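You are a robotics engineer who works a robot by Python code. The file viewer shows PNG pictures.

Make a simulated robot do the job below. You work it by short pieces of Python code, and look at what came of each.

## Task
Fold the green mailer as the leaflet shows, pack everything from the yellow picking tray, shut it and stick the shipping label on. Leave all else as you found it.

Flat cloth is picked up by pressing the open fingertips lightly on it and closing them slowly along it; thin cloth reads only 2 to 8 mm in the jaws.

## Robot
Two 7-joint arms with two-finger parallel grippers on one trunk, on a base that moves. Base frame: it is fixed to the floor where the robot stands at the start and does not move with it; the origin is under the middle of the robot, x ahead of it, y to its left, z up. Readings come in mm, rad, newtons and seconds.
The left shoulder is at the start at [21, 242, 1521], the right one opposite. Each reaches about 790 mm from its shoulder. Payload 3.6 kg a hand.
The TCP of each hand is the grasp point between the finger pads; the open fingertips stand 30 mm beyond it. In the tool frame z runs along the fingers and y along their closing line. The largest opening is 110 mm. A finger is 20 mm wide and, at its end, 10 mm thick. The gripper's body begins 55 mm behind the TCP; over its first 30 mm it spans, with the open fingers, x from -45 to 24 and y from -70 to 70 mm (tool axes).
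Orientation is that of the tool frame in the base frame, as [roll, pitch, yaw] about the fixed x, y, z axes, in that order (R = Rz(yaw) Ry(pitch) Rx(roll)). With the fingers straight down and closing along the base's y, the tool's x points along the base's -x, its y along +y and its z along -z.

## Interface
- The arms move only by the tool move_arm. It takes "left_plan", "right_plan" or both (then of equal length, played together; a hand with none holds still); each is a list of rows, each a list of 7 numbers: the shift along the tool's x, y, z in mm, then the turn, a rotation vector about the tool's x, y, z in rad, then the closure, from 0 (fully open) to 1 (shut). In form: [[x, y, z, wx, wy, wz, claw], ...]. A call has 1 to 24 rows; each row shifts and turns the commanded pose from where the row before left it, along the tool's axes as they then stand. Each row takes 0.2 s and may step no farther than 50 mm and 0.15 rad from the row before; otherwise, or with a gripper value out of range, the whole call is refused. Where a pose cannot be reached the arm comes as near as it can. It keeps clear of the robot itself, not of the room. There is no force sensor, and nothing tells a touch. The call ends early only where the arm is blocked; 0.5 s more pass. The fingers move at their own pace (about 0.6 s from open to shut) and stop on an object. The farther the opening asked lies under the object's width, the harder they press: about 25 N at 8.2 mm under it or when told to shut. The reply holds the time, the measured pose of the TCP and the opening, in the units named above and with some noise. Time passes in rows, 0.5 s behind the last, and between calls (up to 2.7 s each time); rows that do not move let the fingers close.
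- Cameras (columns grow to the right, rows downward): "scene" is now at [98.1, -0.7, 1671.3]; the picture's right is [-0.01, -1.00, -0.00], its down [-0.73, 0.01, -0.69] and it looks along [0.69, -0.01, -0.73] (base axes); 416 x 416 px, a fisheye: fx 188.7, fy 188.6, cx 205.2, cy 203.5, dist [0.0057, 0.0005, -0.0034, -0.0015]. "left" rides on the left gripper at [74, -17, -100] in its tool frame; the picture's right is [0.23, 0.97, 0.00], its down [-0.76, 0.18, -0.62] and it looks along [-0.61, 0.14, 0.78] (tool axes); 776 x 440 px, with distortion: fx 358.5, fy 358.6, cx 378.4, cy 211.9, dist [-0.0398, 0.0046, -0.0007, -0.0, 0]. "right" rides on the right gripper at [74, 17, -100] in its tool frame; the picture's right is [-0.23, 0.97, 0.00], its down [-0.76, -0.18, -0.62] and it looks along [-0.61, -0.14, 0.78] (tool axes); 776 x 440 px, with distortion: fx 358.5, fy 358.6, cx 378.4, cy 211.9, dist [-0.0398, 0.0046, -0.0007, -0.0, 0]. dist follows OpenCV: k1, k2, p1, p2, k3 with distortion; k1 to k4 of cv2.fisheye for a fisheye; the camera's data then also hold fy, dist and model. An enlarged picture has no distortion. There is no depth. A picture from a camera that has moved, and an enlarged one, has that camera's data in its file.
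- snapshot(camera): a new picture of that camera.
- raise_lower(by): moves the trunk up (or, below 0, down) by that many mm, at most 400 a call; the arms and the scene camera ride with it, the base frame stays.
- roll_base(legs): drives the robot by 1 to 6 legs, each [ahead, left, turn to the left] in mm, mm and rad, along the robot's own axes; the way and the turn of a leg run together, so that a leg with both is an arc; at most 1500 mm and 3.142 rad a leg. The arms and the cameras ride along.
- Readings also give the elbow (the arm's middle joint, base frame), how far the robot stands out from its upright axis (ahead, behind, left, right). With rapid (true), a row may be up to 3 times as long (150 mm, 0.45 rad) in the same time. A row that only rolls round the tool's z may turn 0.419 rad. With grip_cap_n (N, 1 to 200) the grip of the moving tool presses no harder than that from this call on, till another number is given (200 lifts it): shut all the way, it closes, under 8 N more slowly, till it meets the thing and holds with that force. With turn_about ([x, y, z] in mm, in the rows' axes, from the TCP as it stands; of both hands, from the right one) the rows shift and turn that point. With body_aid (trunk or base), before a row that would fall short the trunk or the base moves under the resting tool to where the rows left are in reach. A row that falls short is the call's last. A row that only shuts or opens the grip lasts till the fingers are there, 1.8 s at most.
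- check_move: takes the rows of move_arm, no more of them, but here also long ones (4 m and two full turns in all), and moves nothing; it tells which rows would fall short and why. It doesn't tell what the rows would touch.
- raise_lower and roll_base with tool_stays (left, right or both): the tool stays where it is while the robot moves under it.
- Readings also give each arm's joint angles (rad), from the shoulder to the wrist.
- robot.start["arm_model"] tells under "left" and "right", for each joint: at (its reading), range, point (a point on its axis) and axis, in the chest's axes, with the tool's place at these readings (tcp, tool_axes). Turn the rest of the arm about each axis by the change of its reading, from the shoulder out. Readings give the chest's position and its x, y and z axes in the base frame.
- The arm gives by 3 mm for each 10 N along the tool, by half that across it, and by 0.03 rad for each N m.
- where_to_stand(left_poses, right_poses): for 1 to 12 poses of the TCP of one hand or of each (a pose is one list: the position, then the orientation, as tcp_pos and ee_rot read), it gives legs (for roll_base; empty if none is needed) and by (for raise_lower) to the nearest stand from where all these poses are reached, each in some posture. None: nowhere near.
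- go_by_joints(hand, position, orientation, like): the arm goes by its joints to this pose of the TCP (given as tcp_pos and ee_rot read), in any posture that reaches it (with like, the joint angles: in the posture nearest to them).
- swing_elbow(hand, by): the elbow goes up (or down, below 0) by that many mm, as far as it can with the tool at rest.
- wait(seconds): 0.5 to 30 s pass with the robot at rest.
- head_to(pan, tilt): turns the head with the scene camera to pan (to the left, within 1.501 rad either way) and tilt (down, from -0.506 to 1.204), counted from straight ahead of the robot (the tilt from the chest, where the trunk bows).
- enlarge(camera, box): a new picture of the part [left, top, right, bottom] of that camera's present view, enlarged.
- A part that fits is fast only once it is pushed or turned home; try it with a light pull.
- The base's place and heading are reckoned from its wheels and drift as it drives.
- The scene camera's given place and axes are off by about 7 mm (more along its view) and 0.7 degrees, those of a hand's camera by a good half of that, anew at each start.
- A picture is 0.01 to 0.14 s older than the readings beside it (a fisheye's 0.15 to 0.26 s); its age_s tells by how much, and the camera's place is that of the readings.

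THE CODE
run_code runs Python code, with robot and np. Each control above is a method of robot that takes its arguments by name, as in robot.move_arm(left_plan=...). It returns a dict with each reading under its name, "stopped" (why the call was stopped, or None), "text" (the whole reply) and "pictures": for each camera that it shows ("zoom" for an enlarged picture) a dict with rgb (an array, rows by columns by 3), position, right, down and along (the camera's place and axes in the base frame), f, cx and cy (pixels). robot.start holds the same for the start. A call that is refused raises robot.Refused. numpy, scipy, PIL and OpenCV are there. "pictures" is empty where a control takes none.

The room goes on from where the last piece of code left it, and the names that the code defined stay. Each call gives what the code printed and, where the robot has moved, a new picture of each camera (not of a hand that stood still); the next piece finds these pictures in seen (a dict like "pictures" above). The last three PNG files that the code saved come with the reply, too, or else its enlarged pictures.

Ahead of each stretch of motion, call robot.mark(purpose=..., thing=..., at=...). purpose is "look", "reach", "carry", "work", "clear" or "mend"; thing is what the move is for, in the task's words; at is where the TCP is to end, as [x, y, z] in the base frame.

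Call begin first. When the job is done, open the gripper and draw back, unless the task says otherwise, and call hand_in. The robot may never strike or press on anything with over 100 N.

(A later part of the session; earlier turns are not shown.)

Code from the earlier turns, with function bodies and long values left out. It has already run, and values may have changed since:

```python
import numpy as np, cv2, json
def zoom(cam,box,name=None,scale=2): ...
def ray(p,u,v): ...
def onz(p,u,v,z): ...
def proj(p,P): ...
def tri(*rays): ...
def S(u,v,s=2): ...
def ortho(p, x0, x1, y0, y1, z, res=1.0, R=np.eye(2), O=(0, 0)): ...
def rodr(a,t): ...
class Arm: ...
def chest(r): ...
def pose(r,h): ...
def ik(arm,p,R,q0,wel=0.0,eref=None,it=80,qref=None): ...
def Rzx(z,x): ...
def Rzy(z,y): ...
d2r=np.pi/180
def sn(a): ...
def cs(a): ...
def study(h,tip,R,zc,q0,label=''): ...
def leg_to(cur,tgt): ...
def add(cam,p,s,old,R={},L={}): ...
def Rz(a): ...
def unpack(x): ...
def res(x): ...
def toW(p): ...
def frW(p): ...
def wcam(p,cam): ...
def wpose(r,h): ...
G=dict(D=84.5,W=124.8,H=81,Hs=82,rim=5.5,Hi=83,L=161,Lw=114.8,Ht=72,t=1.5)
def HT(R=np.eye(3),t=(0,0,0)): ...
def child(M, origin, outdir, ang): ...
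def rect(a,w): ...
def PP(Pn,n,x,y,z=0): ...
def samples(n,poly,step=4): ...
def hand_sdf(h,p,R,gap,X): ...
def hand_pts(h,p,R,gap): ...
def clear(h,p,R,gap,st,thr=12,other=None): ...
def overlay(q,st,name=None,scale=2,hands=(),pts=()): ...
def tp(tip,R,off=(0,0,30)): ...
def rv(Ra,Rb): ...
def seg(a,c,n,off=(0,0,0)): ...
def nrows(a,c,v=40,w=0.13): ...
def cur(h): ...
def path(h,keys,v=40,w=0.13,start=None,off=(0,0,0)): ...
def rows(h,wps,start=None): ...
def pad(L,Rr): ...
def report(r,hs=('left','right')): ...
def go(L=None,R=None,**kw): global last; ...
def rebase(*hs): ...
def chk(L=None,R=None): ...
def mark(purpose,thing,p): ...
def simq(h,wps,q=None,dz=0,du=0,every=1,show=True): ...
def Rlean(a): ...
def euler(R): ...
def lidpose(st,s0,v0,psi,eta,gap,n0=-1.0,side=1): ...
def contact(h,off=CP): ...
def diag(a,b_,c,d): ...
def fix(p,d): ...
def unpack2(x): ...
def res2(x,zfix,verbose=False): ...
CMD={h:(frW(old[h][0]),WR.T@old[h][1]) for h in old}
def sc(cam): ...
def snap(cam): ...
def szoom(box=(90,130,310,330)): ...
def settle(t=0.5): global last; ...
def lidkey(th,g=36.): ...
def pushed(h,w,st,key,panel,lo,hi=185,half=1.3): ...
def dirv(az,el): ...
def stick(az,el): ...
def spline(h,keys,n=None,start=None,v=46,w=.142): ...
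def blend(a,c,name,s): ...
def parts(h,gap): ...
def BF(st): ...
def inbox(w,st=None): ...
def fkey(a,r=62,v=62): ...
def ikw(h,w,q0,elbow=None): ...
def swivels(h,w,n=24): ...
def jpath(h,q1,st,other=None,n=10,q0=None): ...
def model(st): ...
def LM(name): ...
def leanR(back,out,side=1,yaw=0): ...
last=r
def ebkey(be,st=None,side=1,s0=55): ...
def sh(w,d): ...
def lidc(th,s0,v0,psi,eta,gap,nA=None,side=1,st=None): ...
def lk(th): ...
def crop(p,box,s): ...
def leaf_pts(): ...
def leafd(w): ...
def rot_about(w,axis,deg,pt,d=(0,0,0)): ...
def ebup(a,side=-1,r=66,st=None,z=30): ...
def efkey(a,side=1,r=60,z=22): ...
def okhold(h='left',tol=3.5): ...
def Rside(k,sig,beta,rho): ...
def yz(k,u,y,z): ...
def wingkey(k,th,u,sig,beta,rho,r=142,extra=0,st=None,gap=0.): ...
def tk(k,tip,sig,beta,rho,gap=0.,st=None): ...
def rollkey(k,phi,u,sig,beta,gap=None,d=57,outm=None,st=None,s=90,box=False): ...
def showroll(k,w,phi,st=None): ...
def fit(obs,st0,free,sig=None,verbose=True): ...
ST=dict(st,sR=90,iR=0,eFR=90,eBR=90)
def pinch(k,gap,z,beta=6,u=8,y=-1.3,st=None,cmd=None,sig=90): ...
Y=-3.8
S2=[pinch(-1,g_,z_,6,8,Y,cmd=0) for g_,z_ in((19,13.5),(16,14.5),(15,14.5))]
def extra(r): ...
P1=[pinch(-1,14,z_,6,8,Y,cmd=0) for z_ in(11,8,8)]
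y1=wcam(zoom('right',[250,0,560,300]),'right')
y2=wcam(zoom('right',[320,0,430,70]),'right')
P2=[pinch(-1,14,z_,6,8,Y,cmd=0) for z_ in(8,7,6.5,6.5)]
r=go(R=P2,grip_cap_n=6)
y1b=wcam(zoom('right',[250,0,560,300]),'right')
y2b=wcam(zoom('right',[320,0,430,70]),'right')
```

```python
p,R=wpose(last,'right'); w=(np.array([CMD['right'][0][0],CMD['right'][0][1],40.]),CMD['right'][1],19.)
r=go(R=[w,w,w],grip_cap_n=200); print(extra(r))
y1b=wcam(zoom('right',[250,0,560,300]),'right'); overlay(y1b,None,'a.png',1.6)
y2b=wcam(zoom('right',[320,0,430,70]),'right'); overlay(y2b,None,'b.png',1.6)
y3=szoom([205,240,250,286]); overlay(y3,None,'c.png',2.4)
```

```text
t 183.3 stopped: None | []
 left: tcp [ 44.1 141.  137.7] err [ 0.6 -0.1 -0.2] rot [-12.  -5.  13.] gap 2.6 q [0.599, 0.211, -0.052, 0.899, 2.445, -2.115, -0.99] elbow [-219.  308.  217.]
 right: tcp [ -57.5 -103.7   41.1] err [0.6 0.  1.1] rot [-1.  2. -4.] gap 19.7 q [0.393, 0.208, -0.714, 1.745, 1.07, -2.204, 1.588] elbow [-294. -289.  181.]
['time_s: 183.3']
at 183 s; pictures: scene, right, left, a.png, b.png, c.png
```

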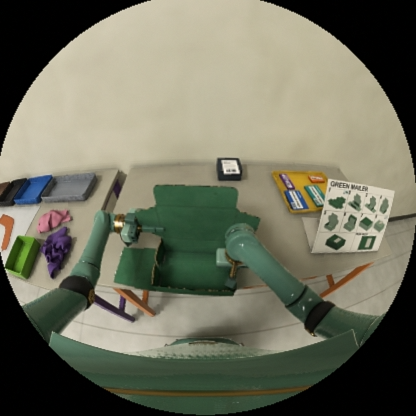

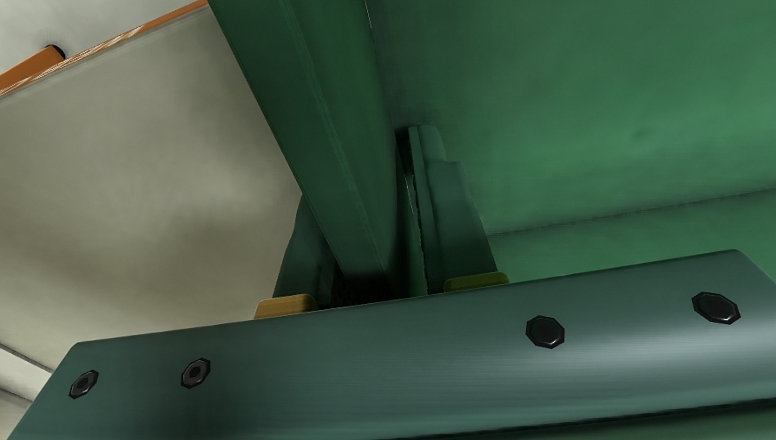

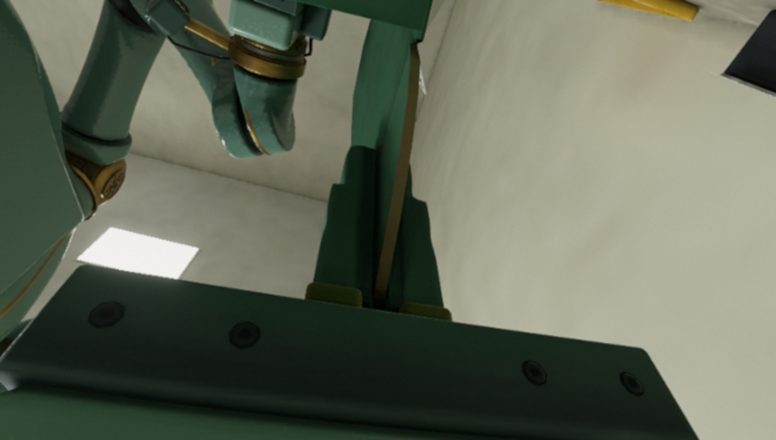

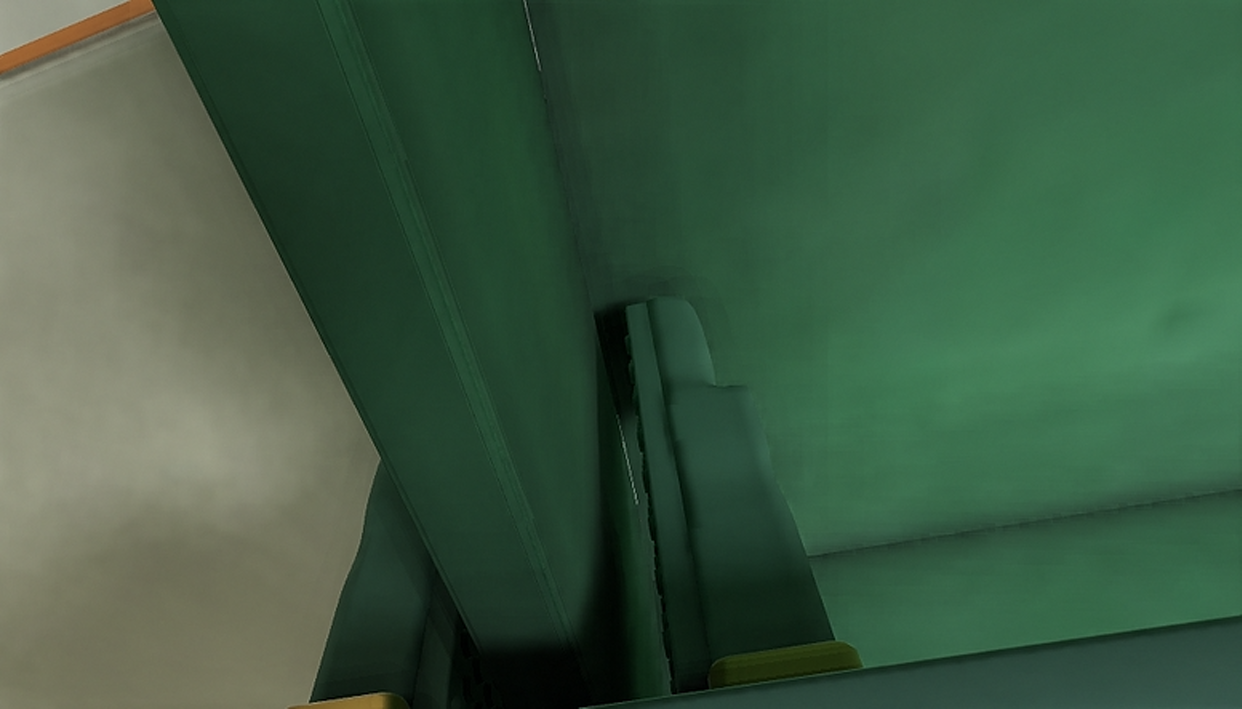

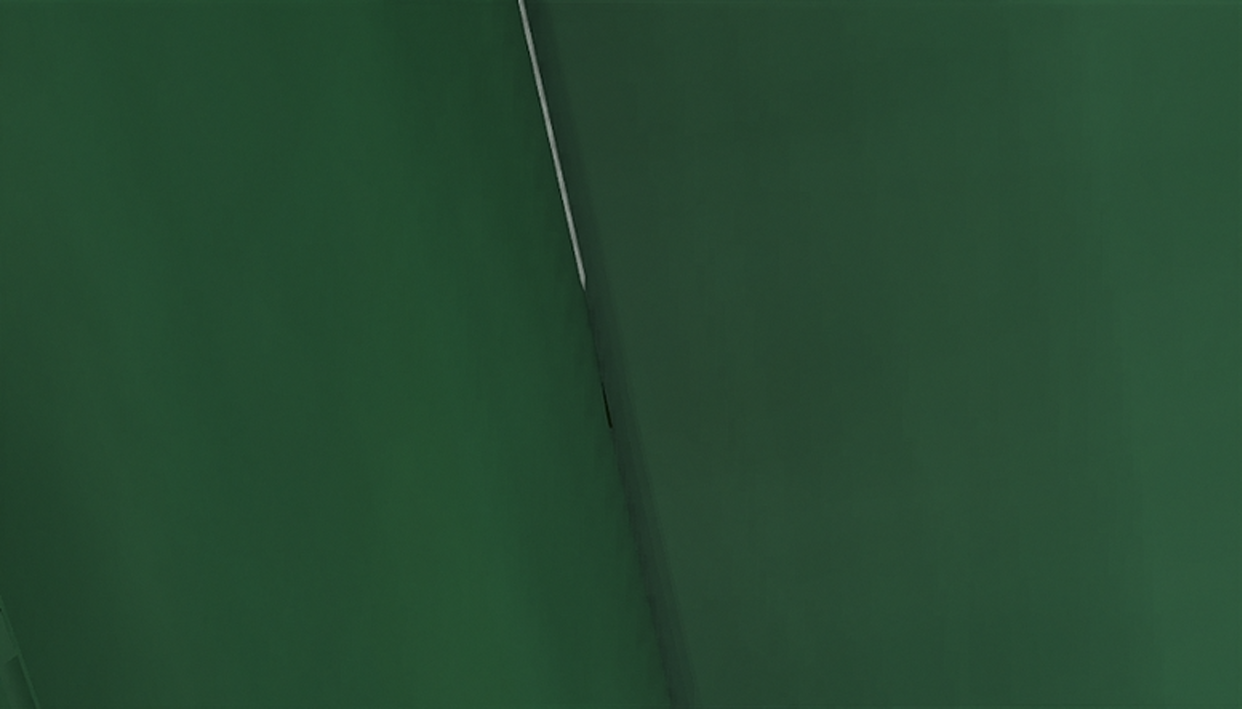

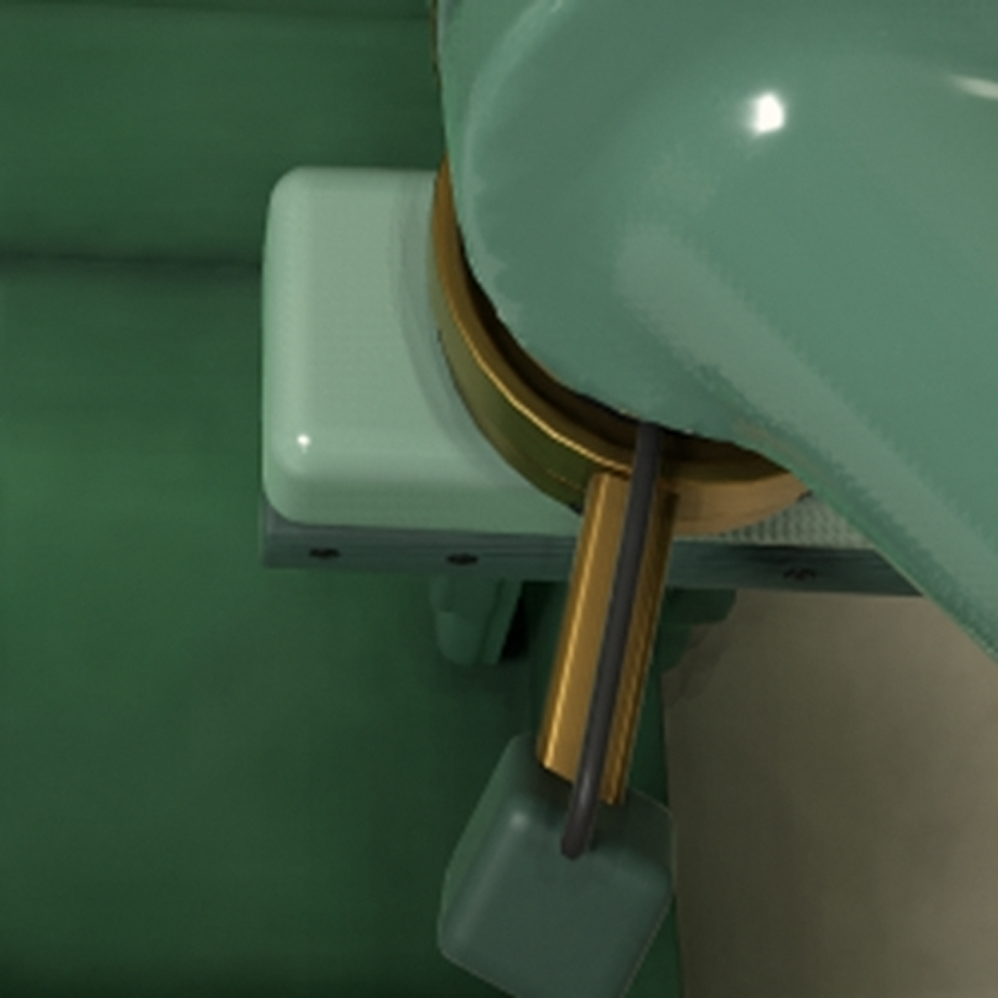

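```python
def midwall(k,gap,z,beta,u,y=2.75,st=None): return inbox((*tp([u,k*(G['W']-y),z],Rside(k,90,beta,90)),float(gap)),st)
Rb,ob=BF(ST); t=Rb.T@(contact('right',(0,0,30))-ob); print(t, G['W']+t[1]); Yc=2.6
def rimz(h='right',x=24):
    p,R=wpose(last,h); return (Rb.T@(p+R@[x,0,-55]-ob)).round(1)
print('body edge',rimz())
P3=[midwall(-1,15,12,13,14,Yc),midwall(-1,15,12,19,20,Yc),midwall(-1,15,9,19,20,Yc),midwall(-1,15,6.5,19,20,Yc),midwall(-1,15,6.5,19,20,Yc)]
r=go(R=P3); print(extra(r)); print('body edge',rimz())
y1c=wcam(zoom('right',[250,0,560,300]),'right'); overlay(y1c,None,'a.png',1.6)
```

```text
[   8.6 -121.    11.3] 3.1990593088710852
body edge [ -24.  -120.7   93.3]
t 184.4 stopped: None | []
 left: tcp [ 43.9 141.2 137.6] err [ 0.4  0.2 -0.3] rot [-12.  -5.  11.] gap 2.6 q [0.599, 0.209, -0.052, 0.897, 2.445, -2.115, -0.991] elbow [-221.  308.  218.]
 right: tcp [ -52.7 -103.6   37.7] err [0.1 1.1 2.8] rot [-0.  4. -2.] gap 14.3 q [0.353, 0.286, -0.819, 1.829, 0.771, -1.944, 1.539] elbow [-311. -312.  179.]
['time_s: 184.4']
body edge [ -30.2 -120.4   82. ]
at 184 s; pictures: scene, right, a.png
```

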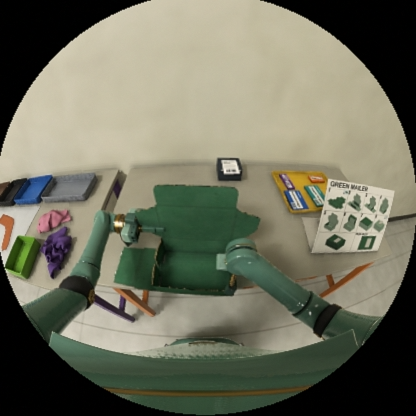

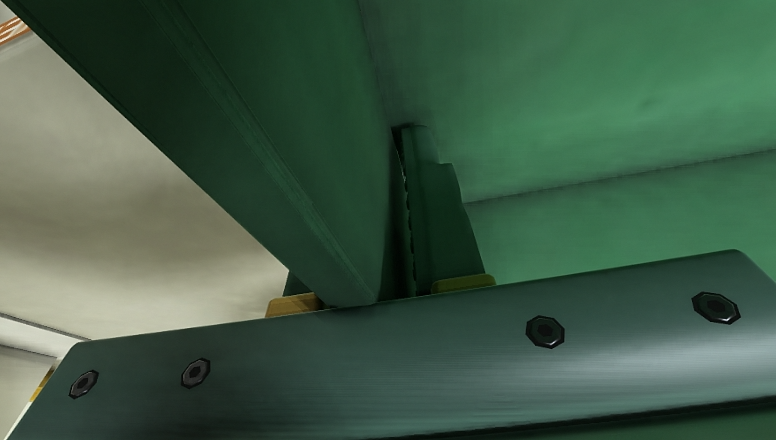

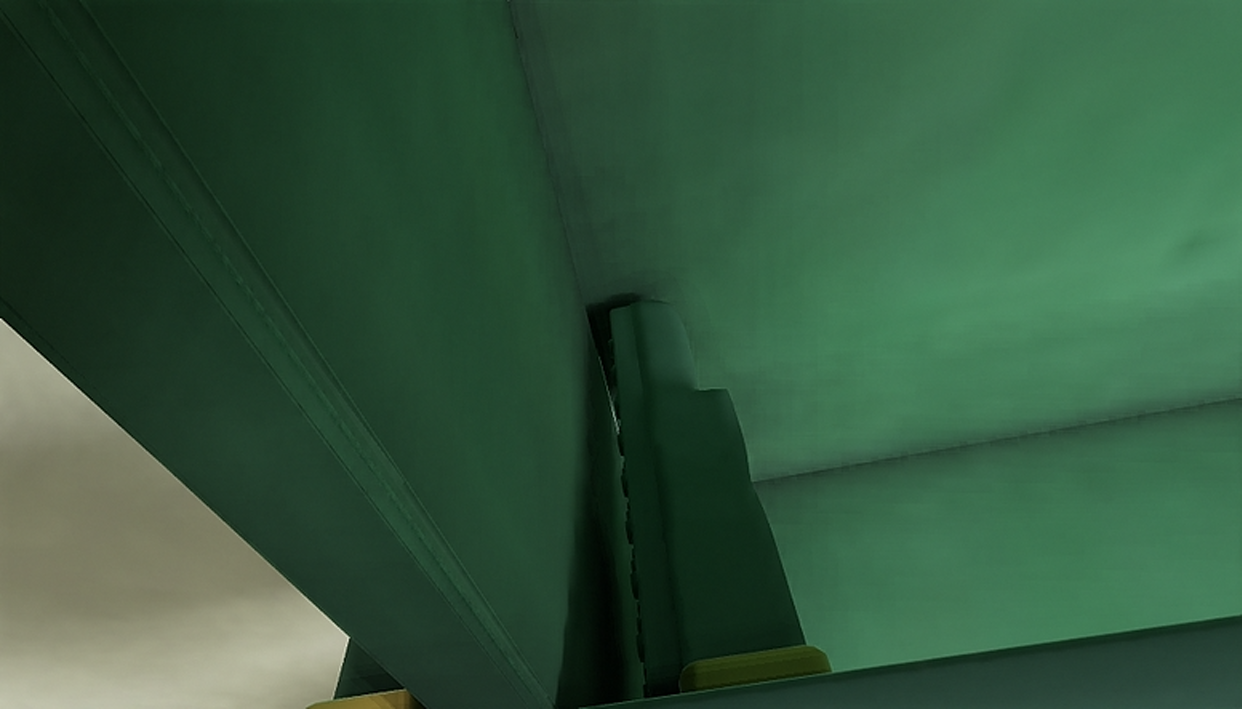

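```python
za=wcam(zoom('right',[370,110,440,200]),'right'); overlay(za,None,'a.png',1.3)
P4=[midwall(-1,15,3.5,19,20,Yc)]*2
r=go(R=P4); print(extra(r)); print('body edge',rimz())
zb=wcam(zoom('right',[370,110,440,200]),'right'); overlay(zb,None,'b.png',1.3)
```

```text
t 184.9 stopped: None | []
 left: tcp [ 43.7 141.2 137.7] err [ 0.2  0.2 -0.2] rot [-11.  -5.  10.] gap 2.6 q [0.599, 0.211, -0.052, 0.897, 2.445, -2.115, -0.991] elbow [-217.  305.  217.]
 right: tcp [ -52.7 -104.5   37.1] err [0.1 0.2 5.2] rot [2. 6. 1.] gap 14.3 q [0.354, 0.283, -0.817, 1.824, 0.775, -1.943, 1.536] elbow [-311. -312.  179.]
['time_s: 184.9']
body edge [ -30.  -121.5   81.6]
at 185 s; pictures: scene, a.png, b.png
```

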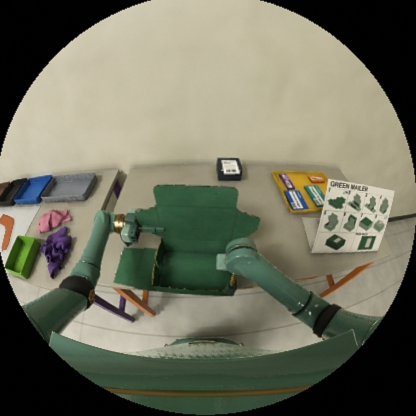

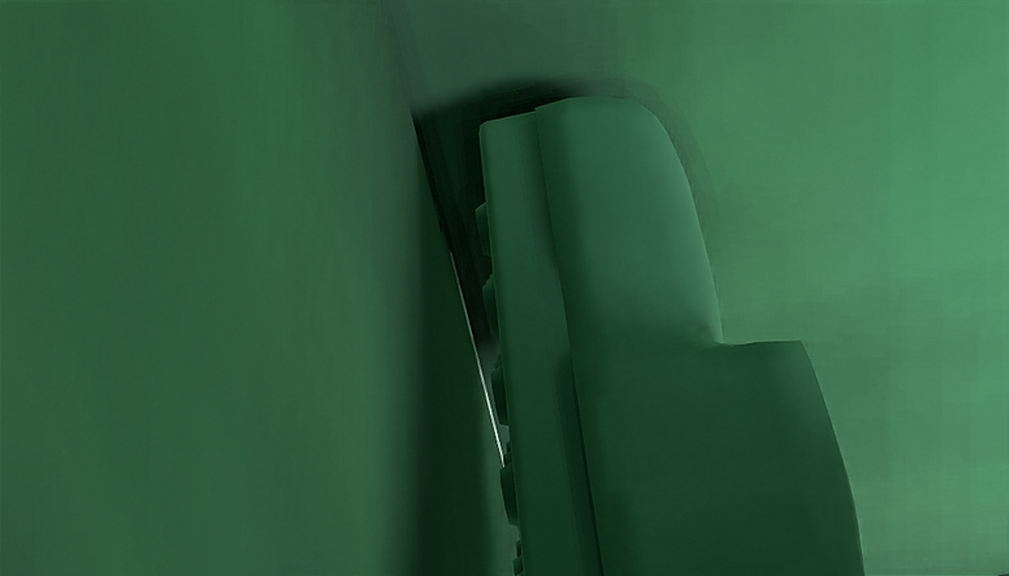

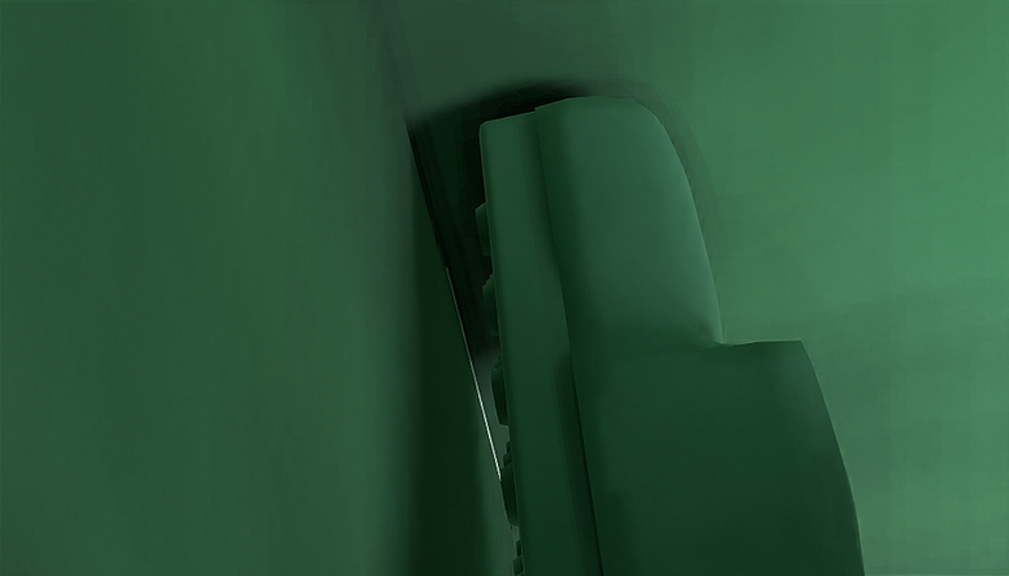

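```python
ST.update(sR=90,iR=180,rR=90,F=88,B=88.5)
zz=szoom([100,165,300,335]); overlay(zz,ST,'a.png',2.4)
def turnST(st,deg,pt,d=(0,0)):
    o=np.array([st['u'],st['v'],0.]); o2=Rz(deg*d2r)@(o-pt*[1,1,0])+pt*[1,1,0]
    return dict(st,u=o2[0]+d[0],v=o2[1]+d[1],yaw=st['yaw']+deg)
hold=midwall(-1,0,8,19,20,2.75); piv=hold[0]+30*hold[1][:,2]
DEG=7.2; DU=(5,-8)
ST2=turnST(ST,DEG,piv,DU); hold2=midwall(-1,0,8,19,20,2.75,ST2)
print({k:round(ST2[k],1) for k in('u','v','yaw')},PP(model(ST2),*LM('innFL')),PP(model(ST2),*LM('baseFL')))
hookL=wingkey(1,0,-68,48,20,90,r=154,extra=6,st=ST2)
print(clear('left',*hookL,ST2,thr=25))
L0=cur('left'); Lr=(L0[0]+[0,112,4],L0[1],36.)
Rb2,ob2=BF(ST2); print(Rb2.T@(hookL[0]+30*hookL[1][:,2]-ob2))
keysL=[tk(1,(-20,275,105),30,12,130,18.,ST2),tk(1,(-100,296,20),46,20,94,0.,ST2),tk(1,(-101,292,-28),48,20,90,0.,ST2)]
LA=[(L0[0],L0[1],36.)]*2+seg((L0[0],L0[1],36.),Lr,3); LB=spline('left',keysL,start=Lr)
print(len(LB))
for w in LB+[hookL]: print((w[0]+30*w[1][:,2]).round(0),clear('left',*w,ST,thr=20),'|',clear('left',*w,ST2,thr=20))
simq('left',LA+LB+[hookL]+[wingkey(1,*a,st=ST2) for a in((29,-62,47,18,90,147),(56,-45,52,16,90,144),(76,-15,61,15,90,144),(91,14,68,15,90,144))]+[pinch(1,38,11,st=ST2)],every=2)
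```

```text
{'u': np.float64(-63.3), 'v': np.float64(7.1), 'yaw': 2.5} [-152.5  296.7    1.5] [-152.8  127.5    1.5]
fin-/iL:5 tip-/TABLE:14 tip+/TABLE:14 boss/TABLE:18 tip-/iL:18 fin+/iL:21 fin-/TABLE:24 fin+/TABLE:24
[-68.  278.2 -47. ]
13
[ 22. 233. 139.]  | 
[  4. 242. 136.]  | 
[-14. 251. 132.]  | 
[-33. 259. 127.]  | 
[-51. 267. 121.]  | 
[-70. 273. 115.]  | 
[-88. 279. 108.]  | 
[-108.  284.  100.]  | 
[-131.  289.   86.]  | 
[-153.  293.   68.]  | 
[-170.  296.   45.]  | 
[-176.  298.   18.]  | 
[-177.  294.  -28.]  | 
[-143.  282.  -47.] tip-/TABLE:14 tip+/TABLE:14 boss/TABLE:18 | fin-/iL:5 tip-/TABLE:14 tip+/TABLE:14 boss/TABLE:18 tip-/iL:18
0 [0.61, 0.21, -0.06, 0.88, 2.44, -2.12, -0.98] elbow [-219.  305.  220.] wrist [ 60. 330. 148.] 
2 [0.64, 0.28, -0.06, 0.82, 2.54, -2.21, -0.96] elbow [-215.  325.  229.] wrist [ 60. 367. 149.] 
4 [0.75, 0.39, -0.09, 0.57, 2.73, -2.45, -0.93] elbow [-195.  359.  261.] wrist [ 60. 442. 152.] 
6 [0.4, 0.5, -0.0, 1.11, 2.61, -2.11, -0.72] elbow [-282.  392.  218.] wrist [ -5. 460. 168.] 
8 [0.15, 0.58, 0.09, 1.43, 2.47, -1.88, -0.54] elbow [-349.  416.  211.] wrist [-65. 469. 185.] 
10 [-0.07, 0.64, 0.17, 1.66, 2.32, -1.7, -0.34] elbow [-405.  435.  219.] wrist [-118.  469.  202.] 
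12 [-0.29, 0.66, 0.25, 1.85, 2.16, -1.54, -0.13] elbow [-456.  444.  233.] wrist [-168.  463.  213.] 
14 [-0.5, 0.59, 0.34, 1.96, 1.99, -1.41, 0.02] elbow [-512.  431.  242.] wrist [-227.  454.  199.] 
16 [-0.57, 0.51, 0.31, 1.95, 1.78, -1.31, 0.17] elbow [-537.  408.  238.] wrist [-258.  438.  167.] 
18 [-0.37, 0.42, 0.18, 1.71, 1.64, -1.26, 0.13] elbow [-495.  381.  203.] wrist [-225.  417.  107.] 
20 [-0.28, 0.71, 0.06, 2.28, 1.56, -1.45, 0.96] elbow [-452.  452.  238.] wrist [-184.  349.  279.] 
22 [0.4, 0.64, -0.55, 2.25, 1.43, -1.93, 1.64] elbow [-292.  417.  230.] wrist [-115.  218.  343.] 
23 [0.48, 0.38, -0.88, 1.8, 1.18, -2.1, 1.69] elbow [-264.  337.  202.] wrist [-83. 113. 230.]
at 185 s; pictures: a.png
```

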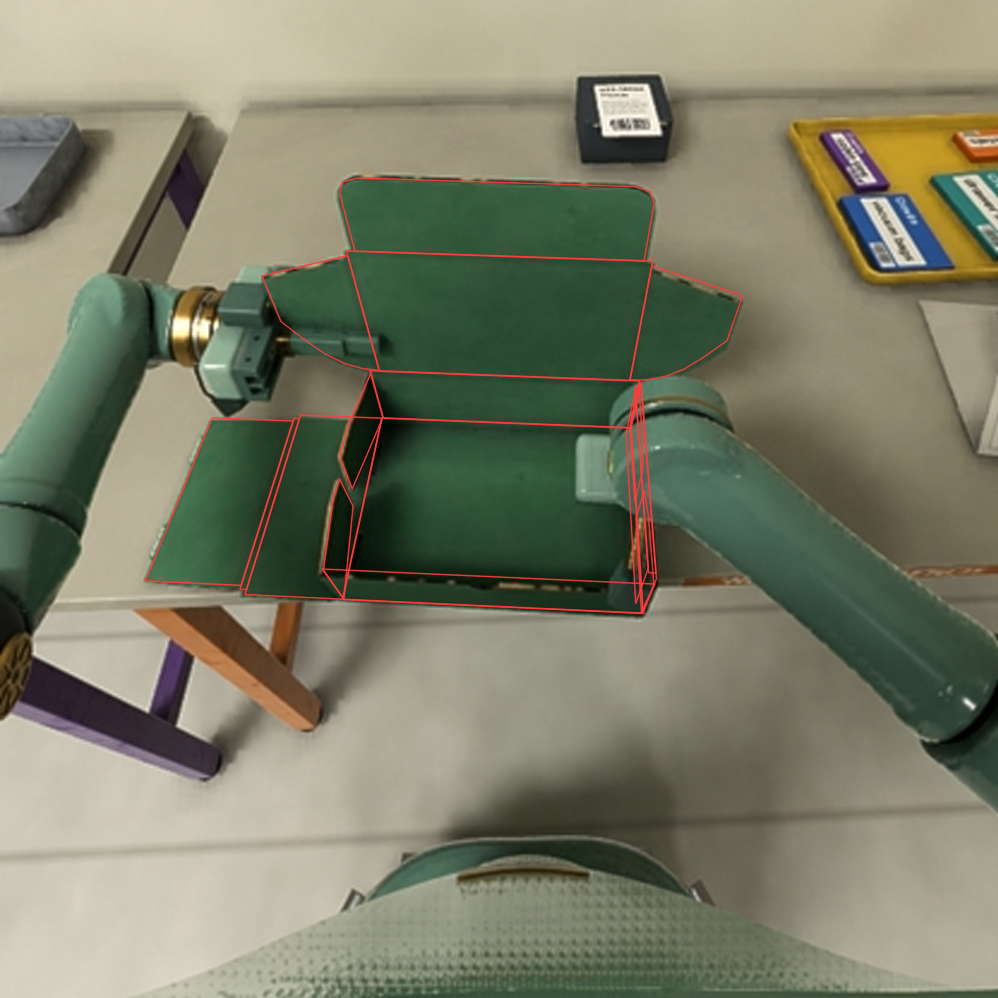

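```python
tipL=L0[0]+30*L0[1][:,2]
def retr(dv,yaw,dz=0): return (*tp(tipL+[0,dv,dz],Rz(yaw*d2r)@L0[1]),38.)
LA=[retr(0,0),retr(6,0),retr(38,2,1),retr(72,8,2),retr(106,15,3)]
LB=spline('left',keysL,start=LA[-1]); print(len(LB))
for w in LA+LB[:3]: print((w[0]+30*w[1][:,2]).round(0),clear('left',*w,ST,thr=20))
simq('left',LA+LB[:3])
h0=midwall(-1,0,4.5,19,20,2.75)
mark('work','right side wall of the green mailer',hold[0]); go(R=[h0,h0,hold])
mark('clear','lid of the green mailer',LA[-1][0]); go(L=LA)
zz=szoom([100,165,300,335]); overlay(zz,ST,'a.png',2.4)
```

```text
12
[ 41. 111. 136.] body/dL:-2 boss/dL:0 tip+/lid:18 tip+/dL:18 fin+/dL:18 fin-/dL:19 tip-/dL:19 tip-/lid:20
[ 41. 117. 136.] body/dL:3 boss/dL:6 tip+/lid:18 tip+/dL:18 fin+/dL:18 fin-/dL:20 tip-/dL:20
[ 41. 149. 137.] fin+/dL:14 tip+/dL:14
[ 41. 183. 138.] tip+/dL:11 fin+/dL:19
[ 41. 217. 139.] 
[ 19. 230. 137.] 
[ -2. 243. 133.] 
[-24. 254. 128.] 
0 [0.61, 0.21, -0.06, 0.88, 2.44, -2.12, -0.98] elbow [-219.  305.  220.] wrist [ 60. 330. 148.] 
1 [0.62, 0.22, -0.06, 0.87, 2.46, -2.14, -0.98] elbow [-218.  309.  221.] wrist [ 60. 336. 148.] 
2 [0.6, 0.28, -0.04, 0.88, 2.51, -2.16, -0.97] elbow [-224.  326.  222.] wrist [ 53. 369. 149.] 
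3 [0.52, 0.33, 0.03, 0.97, 2.5, -2.1, -0.97] elbow [-246.  343.  213.] wrist [ 30. 403. 150.] 
4 [0.43, 0.36, 0.11, 1.06, 2.48, -2.01, -0.98] elbow [-270.  356.  206.] wrist [  3. 434. 151.] 
5 [0.31, 0.41, 0.13, 1.24, 2.44, -1.92, -0.85] elbow [-305.  371.  198.] wrist [-27. 444. 162.] 
6 [0.2, 0.46, 0.15, 1.38, 2.4, -1.84, -0.72] elbow [-335.  386.  196.] wrist [-55. 452. 173.] 
7 [0.1, 0.51, 0.16, 1.5, 2.36, -1.78, -0.6] elbow [-363.  400.  199.] wrist [-80. 459. 184.] 
t 186.1 stopped: None | []
 left: tcp [ 44.3 141.4 137.5] err [ 0.8  0.3 -0.4] rot [-13.  -4.  12.] gap 2.6 q [0.6, 0.211, -0.052, 0.895, 2.449, -2.119, -0.99] elbow [-222.  306.  217.]
 right: tcp [ -53.  -104.1   37.6] err [-0.2  0.5  1.2] rot [-7.  8. -4.] gap 9.0 q [0.349, 0.283, -0.815, 1.829, 0.771, -1.957, 1.543] elbow [-308. -308.  182.]
t 187.9 stopped: None | []
 left: tcp [ 37.8 245.9 141.4] err [ 2.1 -0.8  0.5] rot [-9. -3. 11.] gap 37.6 q [0.428, 0.358, 0.115, 1.07, 2.475, -1.995, -0.991] elbow [-270.  353.  205.]
 right: tcp [ -53.6 -103.5   36.5] err [-0.8  1.1  0.1] rot [-1.  6. -0.] gap 9.0 q [0.349, 0.283, -0.819, 1.831, 0.771, -1.953, 1.541] elbow [-310. -306.  177.]
at 188 s; pictures: scene, right, left, a.png
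```

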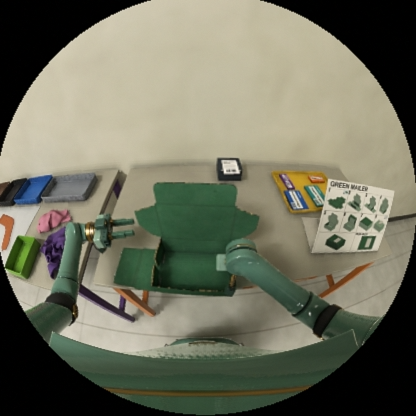

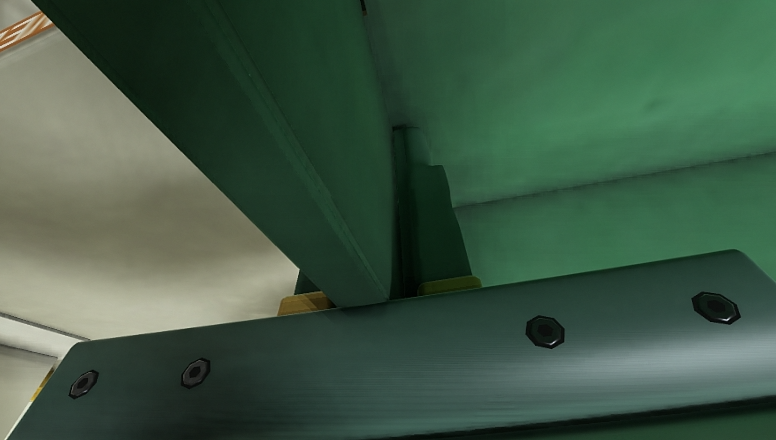

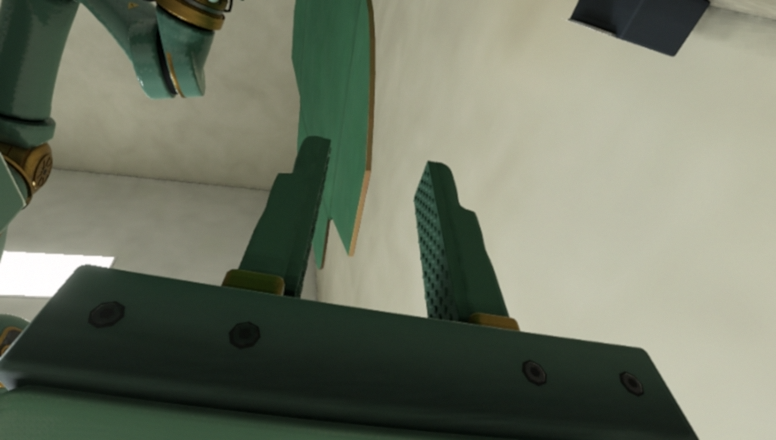

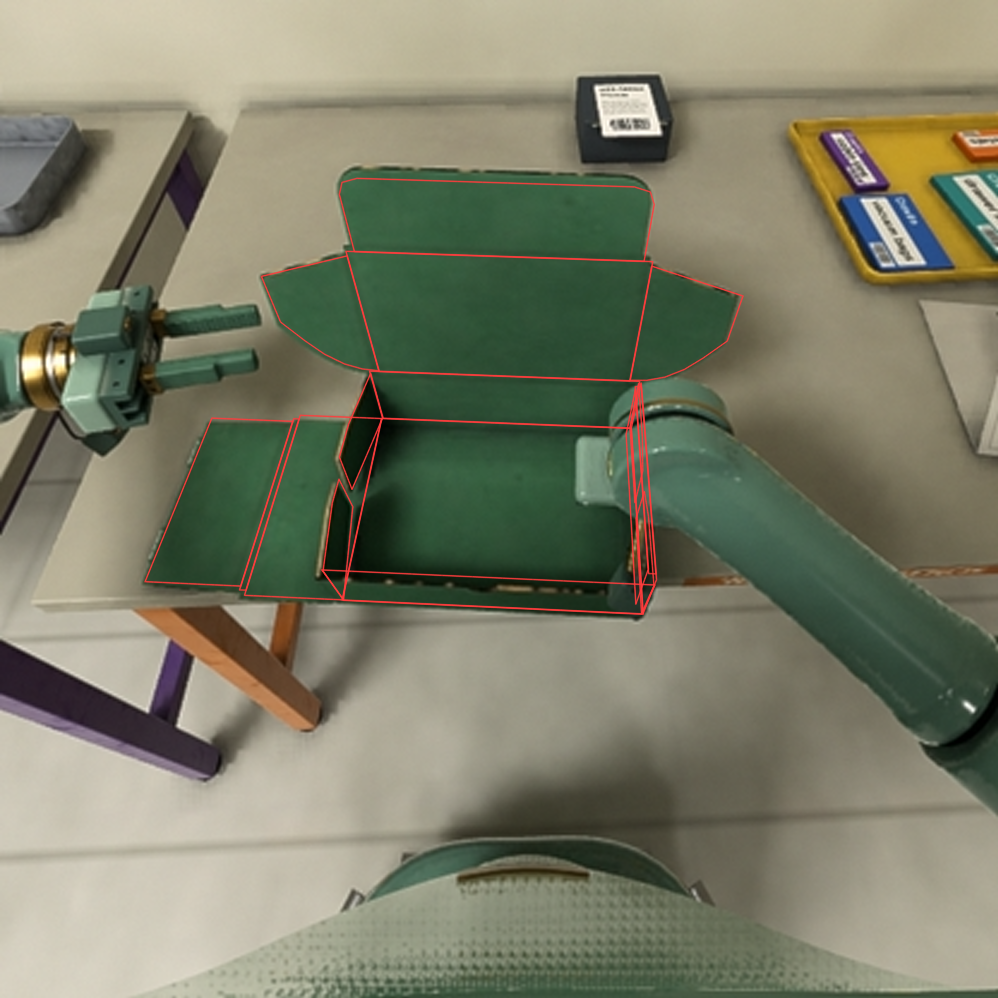

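```python
Rt=seg(hold,hold2,7)
mark('reach','left side wall of the green mailer',LB[-1][0]); go(L=LB,R=Rt)
ST=dict(ST2)
zz=szoom([100,165,300,335]); overlay(zz,ST,'a.png',2.4)
pl=wcam(snap('left'),'left'); overlay(pl,ST,'b.png',1.6)
```

```text
t 190.8 stopped: None | []
 left: tcp [-189.3  308.3  -10.5] err [-1.3 -4.5 -3.4] rot [-5. -8. 11.] gap 0.1 q [-0.503, 0.387, 0.283, 1.819, 1.686, -1.306, 0.106] elbow [-529.  374.  217.]
 right: tcp [ -48.3 -113.6   37.5] err [-0.5  0.2  1.1] rot [ 0.  2. -6.] gap 9.0 q [0.372, 0.351, -0.829, 1.845, 0.812, -1.868, 1.4] elbow [-308. -328.  185.]
at 191 s; pictures: scene, right, left, a.png, b.png
```

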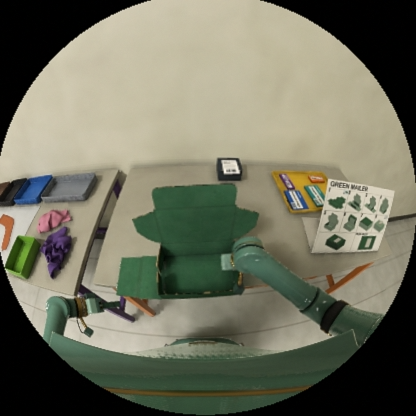

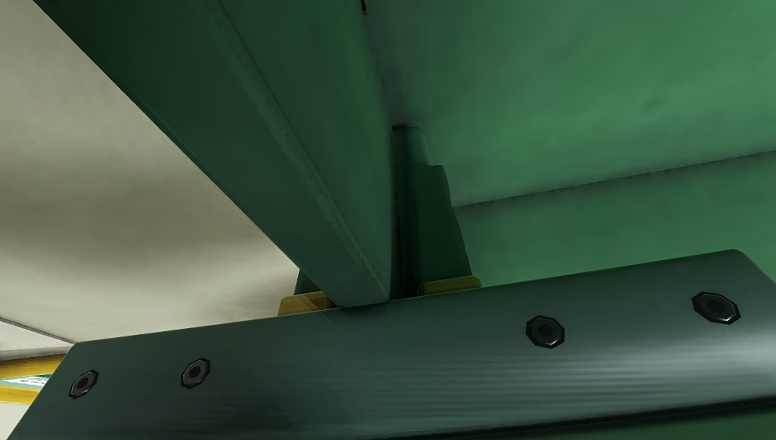

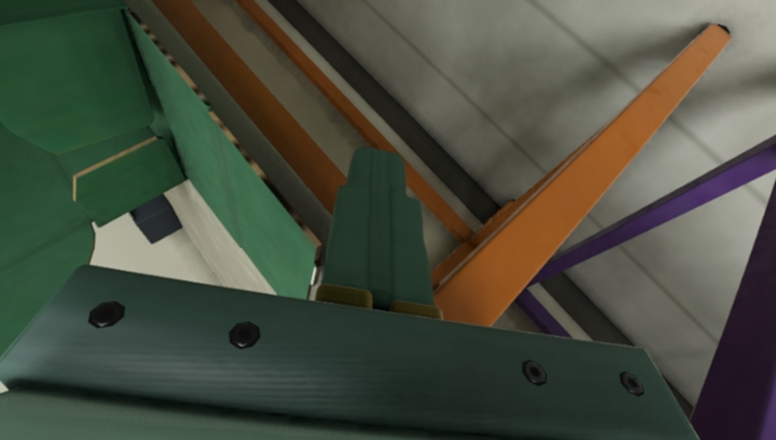

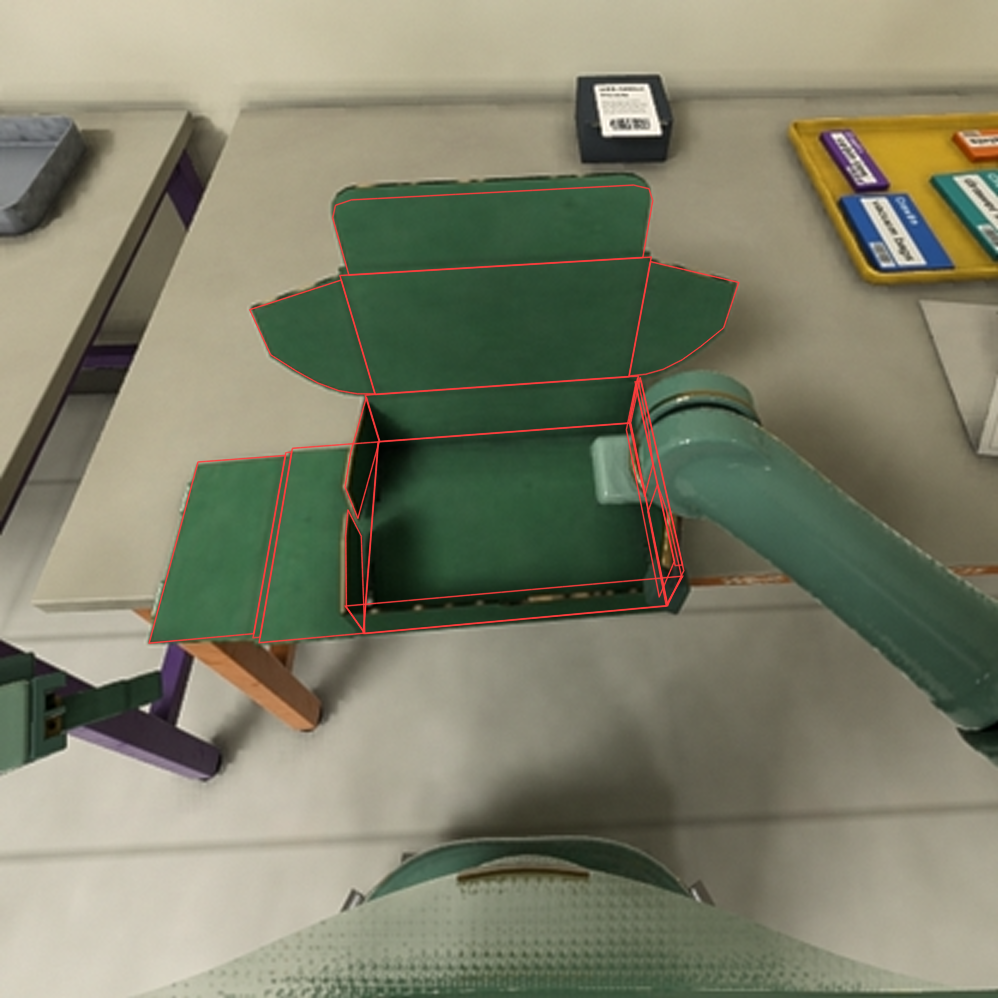

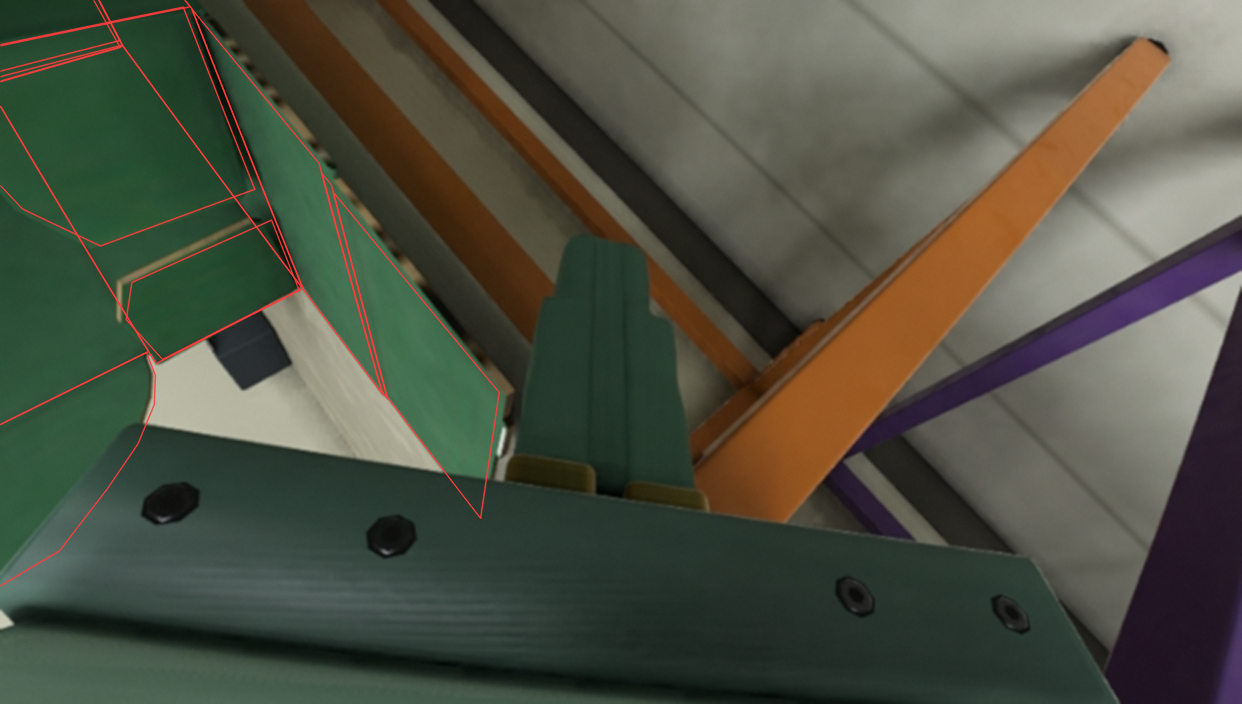

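```python
z3=szoom([140,205,255,300]); overlay(z3,None,'a.png',2.4); overlay(z3,ST,'b.png',2.4)
```

```text
at 191 s; pictures: a.png, b.png
```

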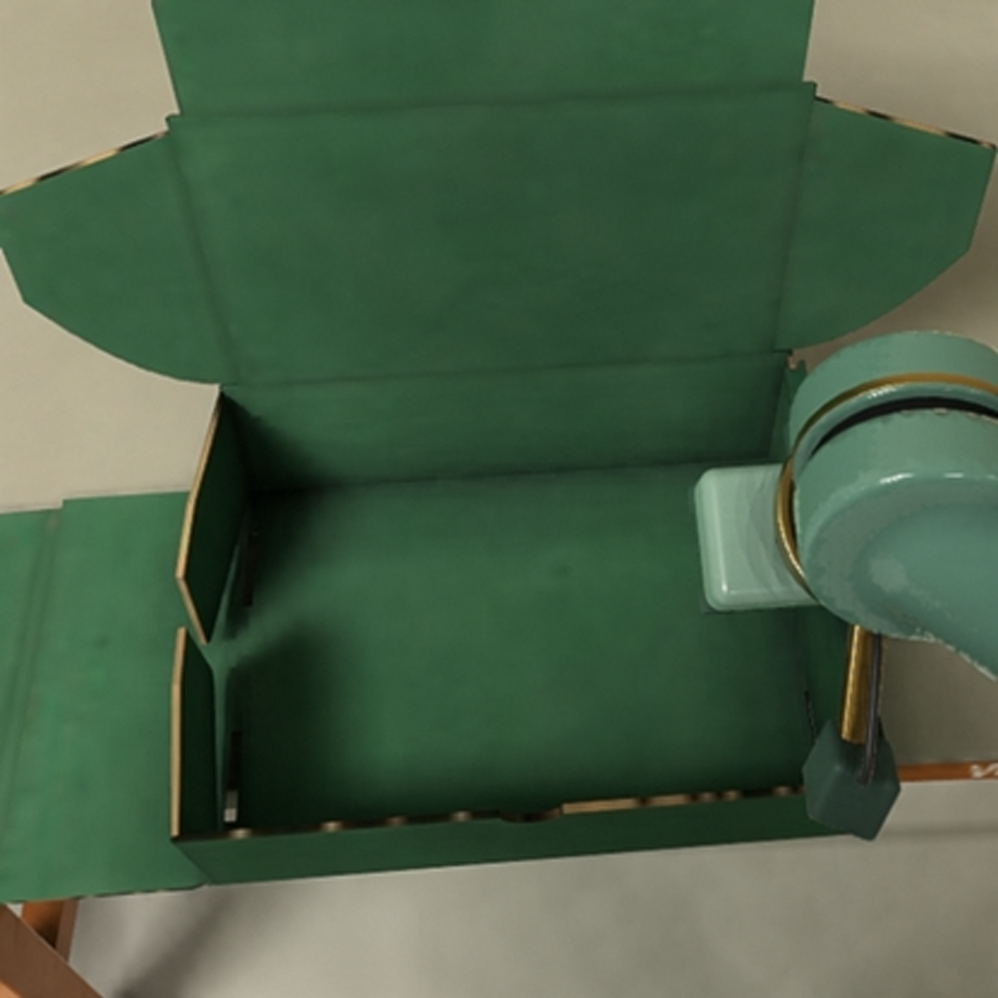

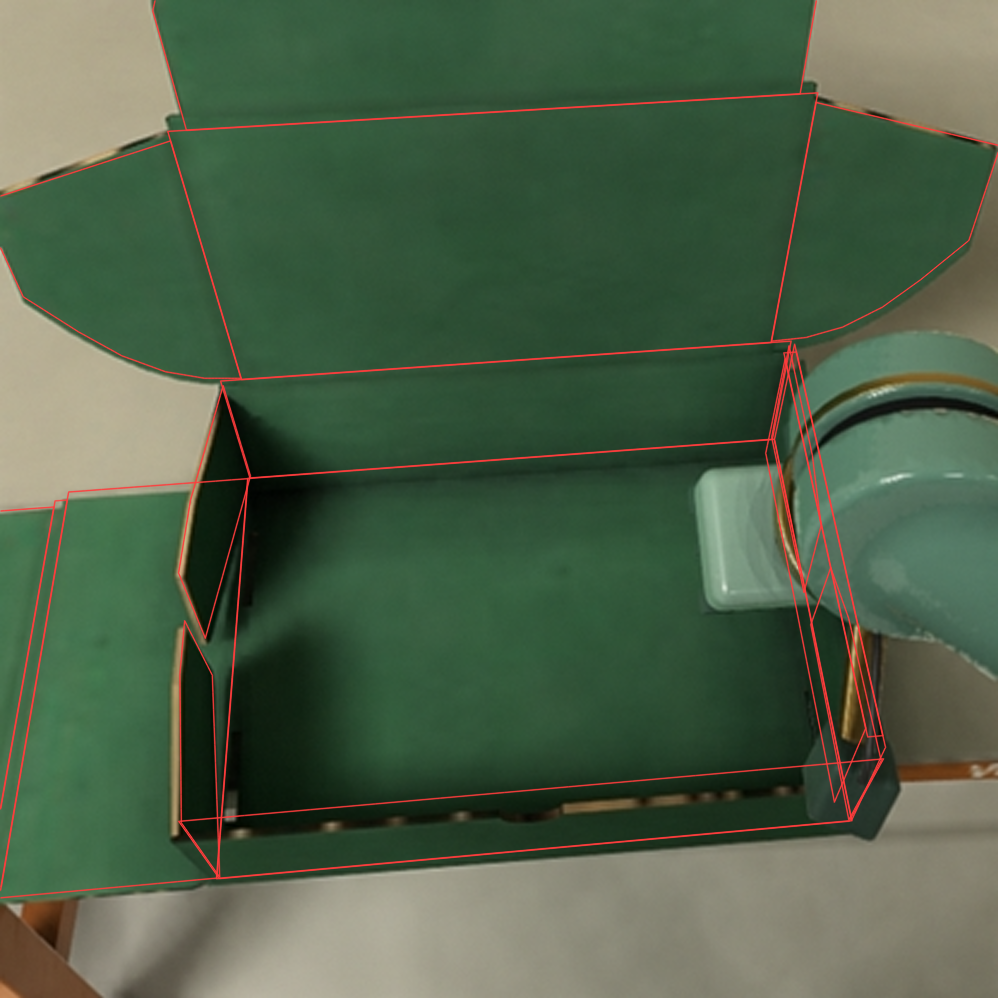

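```python
obs=[(z3,2.4,{'frontCL':(174,838),'baseFL':(212,883),'backCL':(221,386),'backCR':(790,351),'lidCL':(167,117),'lidCR':(816,84),'eBtipL':(180,577),'eBlowL':(204,643),'eFtipL':(182,629),'rimBL':(63,500),'dustBL':(24,301),'dustBR':(971,248),'dustAR':(996,149)}),
     (zz,2.4,{'innFL':(149,643),'innBL':(196,463),'rimFL':(258,642)}),
     (pl,1.6,{'innFL':(512,390),'backCL':(150,358),'baseBL':(303,289),'eBtipL':(120,283)})]
st=fit(obs,dict(ST,F=85),['u','v','yaw','F','B','lid','eFL','eBL','dL','sL','w'],sig={'w':2,'sL':2})
st.pop('w'); ST=dict(st,sL=0)
Rb,ob=BF(ST); print('right pinch in box',Rb.T@(contact('right',(0,0,30))-ob), 'corner',PP(model(ST),*LM('innFL')))
oth=('right',*cur('right'))
hookL=wingkey(1,0,-67,48,20,90,r=154,extra=6)
K=[wingkey(1,*a) for a in((3,-65,48,20,90,153),(14,-63,47,19,90,150),(29,-60,47,18,90,147),(44,-55,48,17,90,145),(58,-48,53,16,90,144))]
W0=seg(cur('left'),hookL,2); W1=spline('left',K,start=hookL,v=26)
for w in W0+W1: print((w[0]+30*w[1][:,2]).round(0),clear('left',*w,dict(ST,sL=89),thr=16,other=oth))
print([clear('left',*x,ST,thr=10) for x in seg(cur('left'),hookL,4)])
```

```text
{'u': '-66.7+-0.6', 'v': '7.6+-0.3', 'yaw': '1.9+-0.1', 'F': '85.7+-0.7', 'B': '88.7+-0.6', 'lid': '-1.9+-0.8', 'eFL': '84.1+-0.7', 'eBL': '80.5+-0.6', 'dL': '2.9+-1.1', 'sL': '-1.0+-0.4', 'w': '0.4+-0.6'}
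   {'frontCL': (-1, 0), 'baseFL': (0, 1), 'backCL': (0, 0), 'backCR': (1, -1), 'lidCL': (1, 1), 'lidCR': (0, 1), 'eBtipL': (-1, 0), 'eBlowL': (1, -2), 'eFtipL': (0, 0), 'rimBL': (1, -2), 'dustBL': (-1, 0), 'dustBR': (0, -2), 'dustAR': (2, -2)}
   {'innFL': (-1, 1), 'innBL': (3, 1), 'rimFL': (-4, 3)}
   {'innFL': (-1, 0), 'backCL': (2, 2), 'baseBL': (-1, -1), 'eBtipL': (4, -2)}
right pinch in box [  24.1 -121.7    9.1] corner [-152.9  298.1    1.5]
[-160.  289.  -38.] 
[-143.  283.  -47.] tip-/TABLE:13 tip+/TABLE:14
[-140.  284.  -23.] tip-/TABLE:11 tip+/TABLE:11
[-139.  283.    1.] tip+/TABLE:10 tip-/TABLE:10
[-138.  280.   24.] 
[-136.  272.   47.] 
[-133.  262.   68.] 
[-130.  248.   87.] 
[-126.  233.  104.] 
[-122.  216.  118.] 
['', 'fin-/iL:9', 'fin-/iL:5', 'fin-/iL:5']
at 191 s; pictures: none, as the robot has not moved
```

```python
mark('work','left side wall of the green mailer',W1[-1][0]); go(L=W0+W1)
zz=szoom([100,165,300,335]); overlay(zz,dict(ST,sL=53,iL=9),'a.png',2.4)
pl=wcam(snap('left'),'left'); overlay(pl,dict(ST,sL=53,iL=9),'b.png',1.6)
```

```text
t 193.2 stopped: None | []
 left: tcp [-131.6  230.7  141.6] err [-1.1 -2.4  0.9] rot [ 3. -3. 12.] gap 0.1 q [-0.286, 0.679, 0.066, 2.327, 1.531, -1.511, 1.012] elbow [-455.  444.  233.]
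 right: tcp [ -47.8 -113.7   37. ] err [-0.   0.1  0.6] rot [ -1.  10. -10.] gap 9.0 q [0.374, 0.346, -0.826, 1.84, 0.817, -1.876, 1.407] elbow [-307. -325.  187.]
at 193 s; pictures: scene, left, a.png, b.png
```

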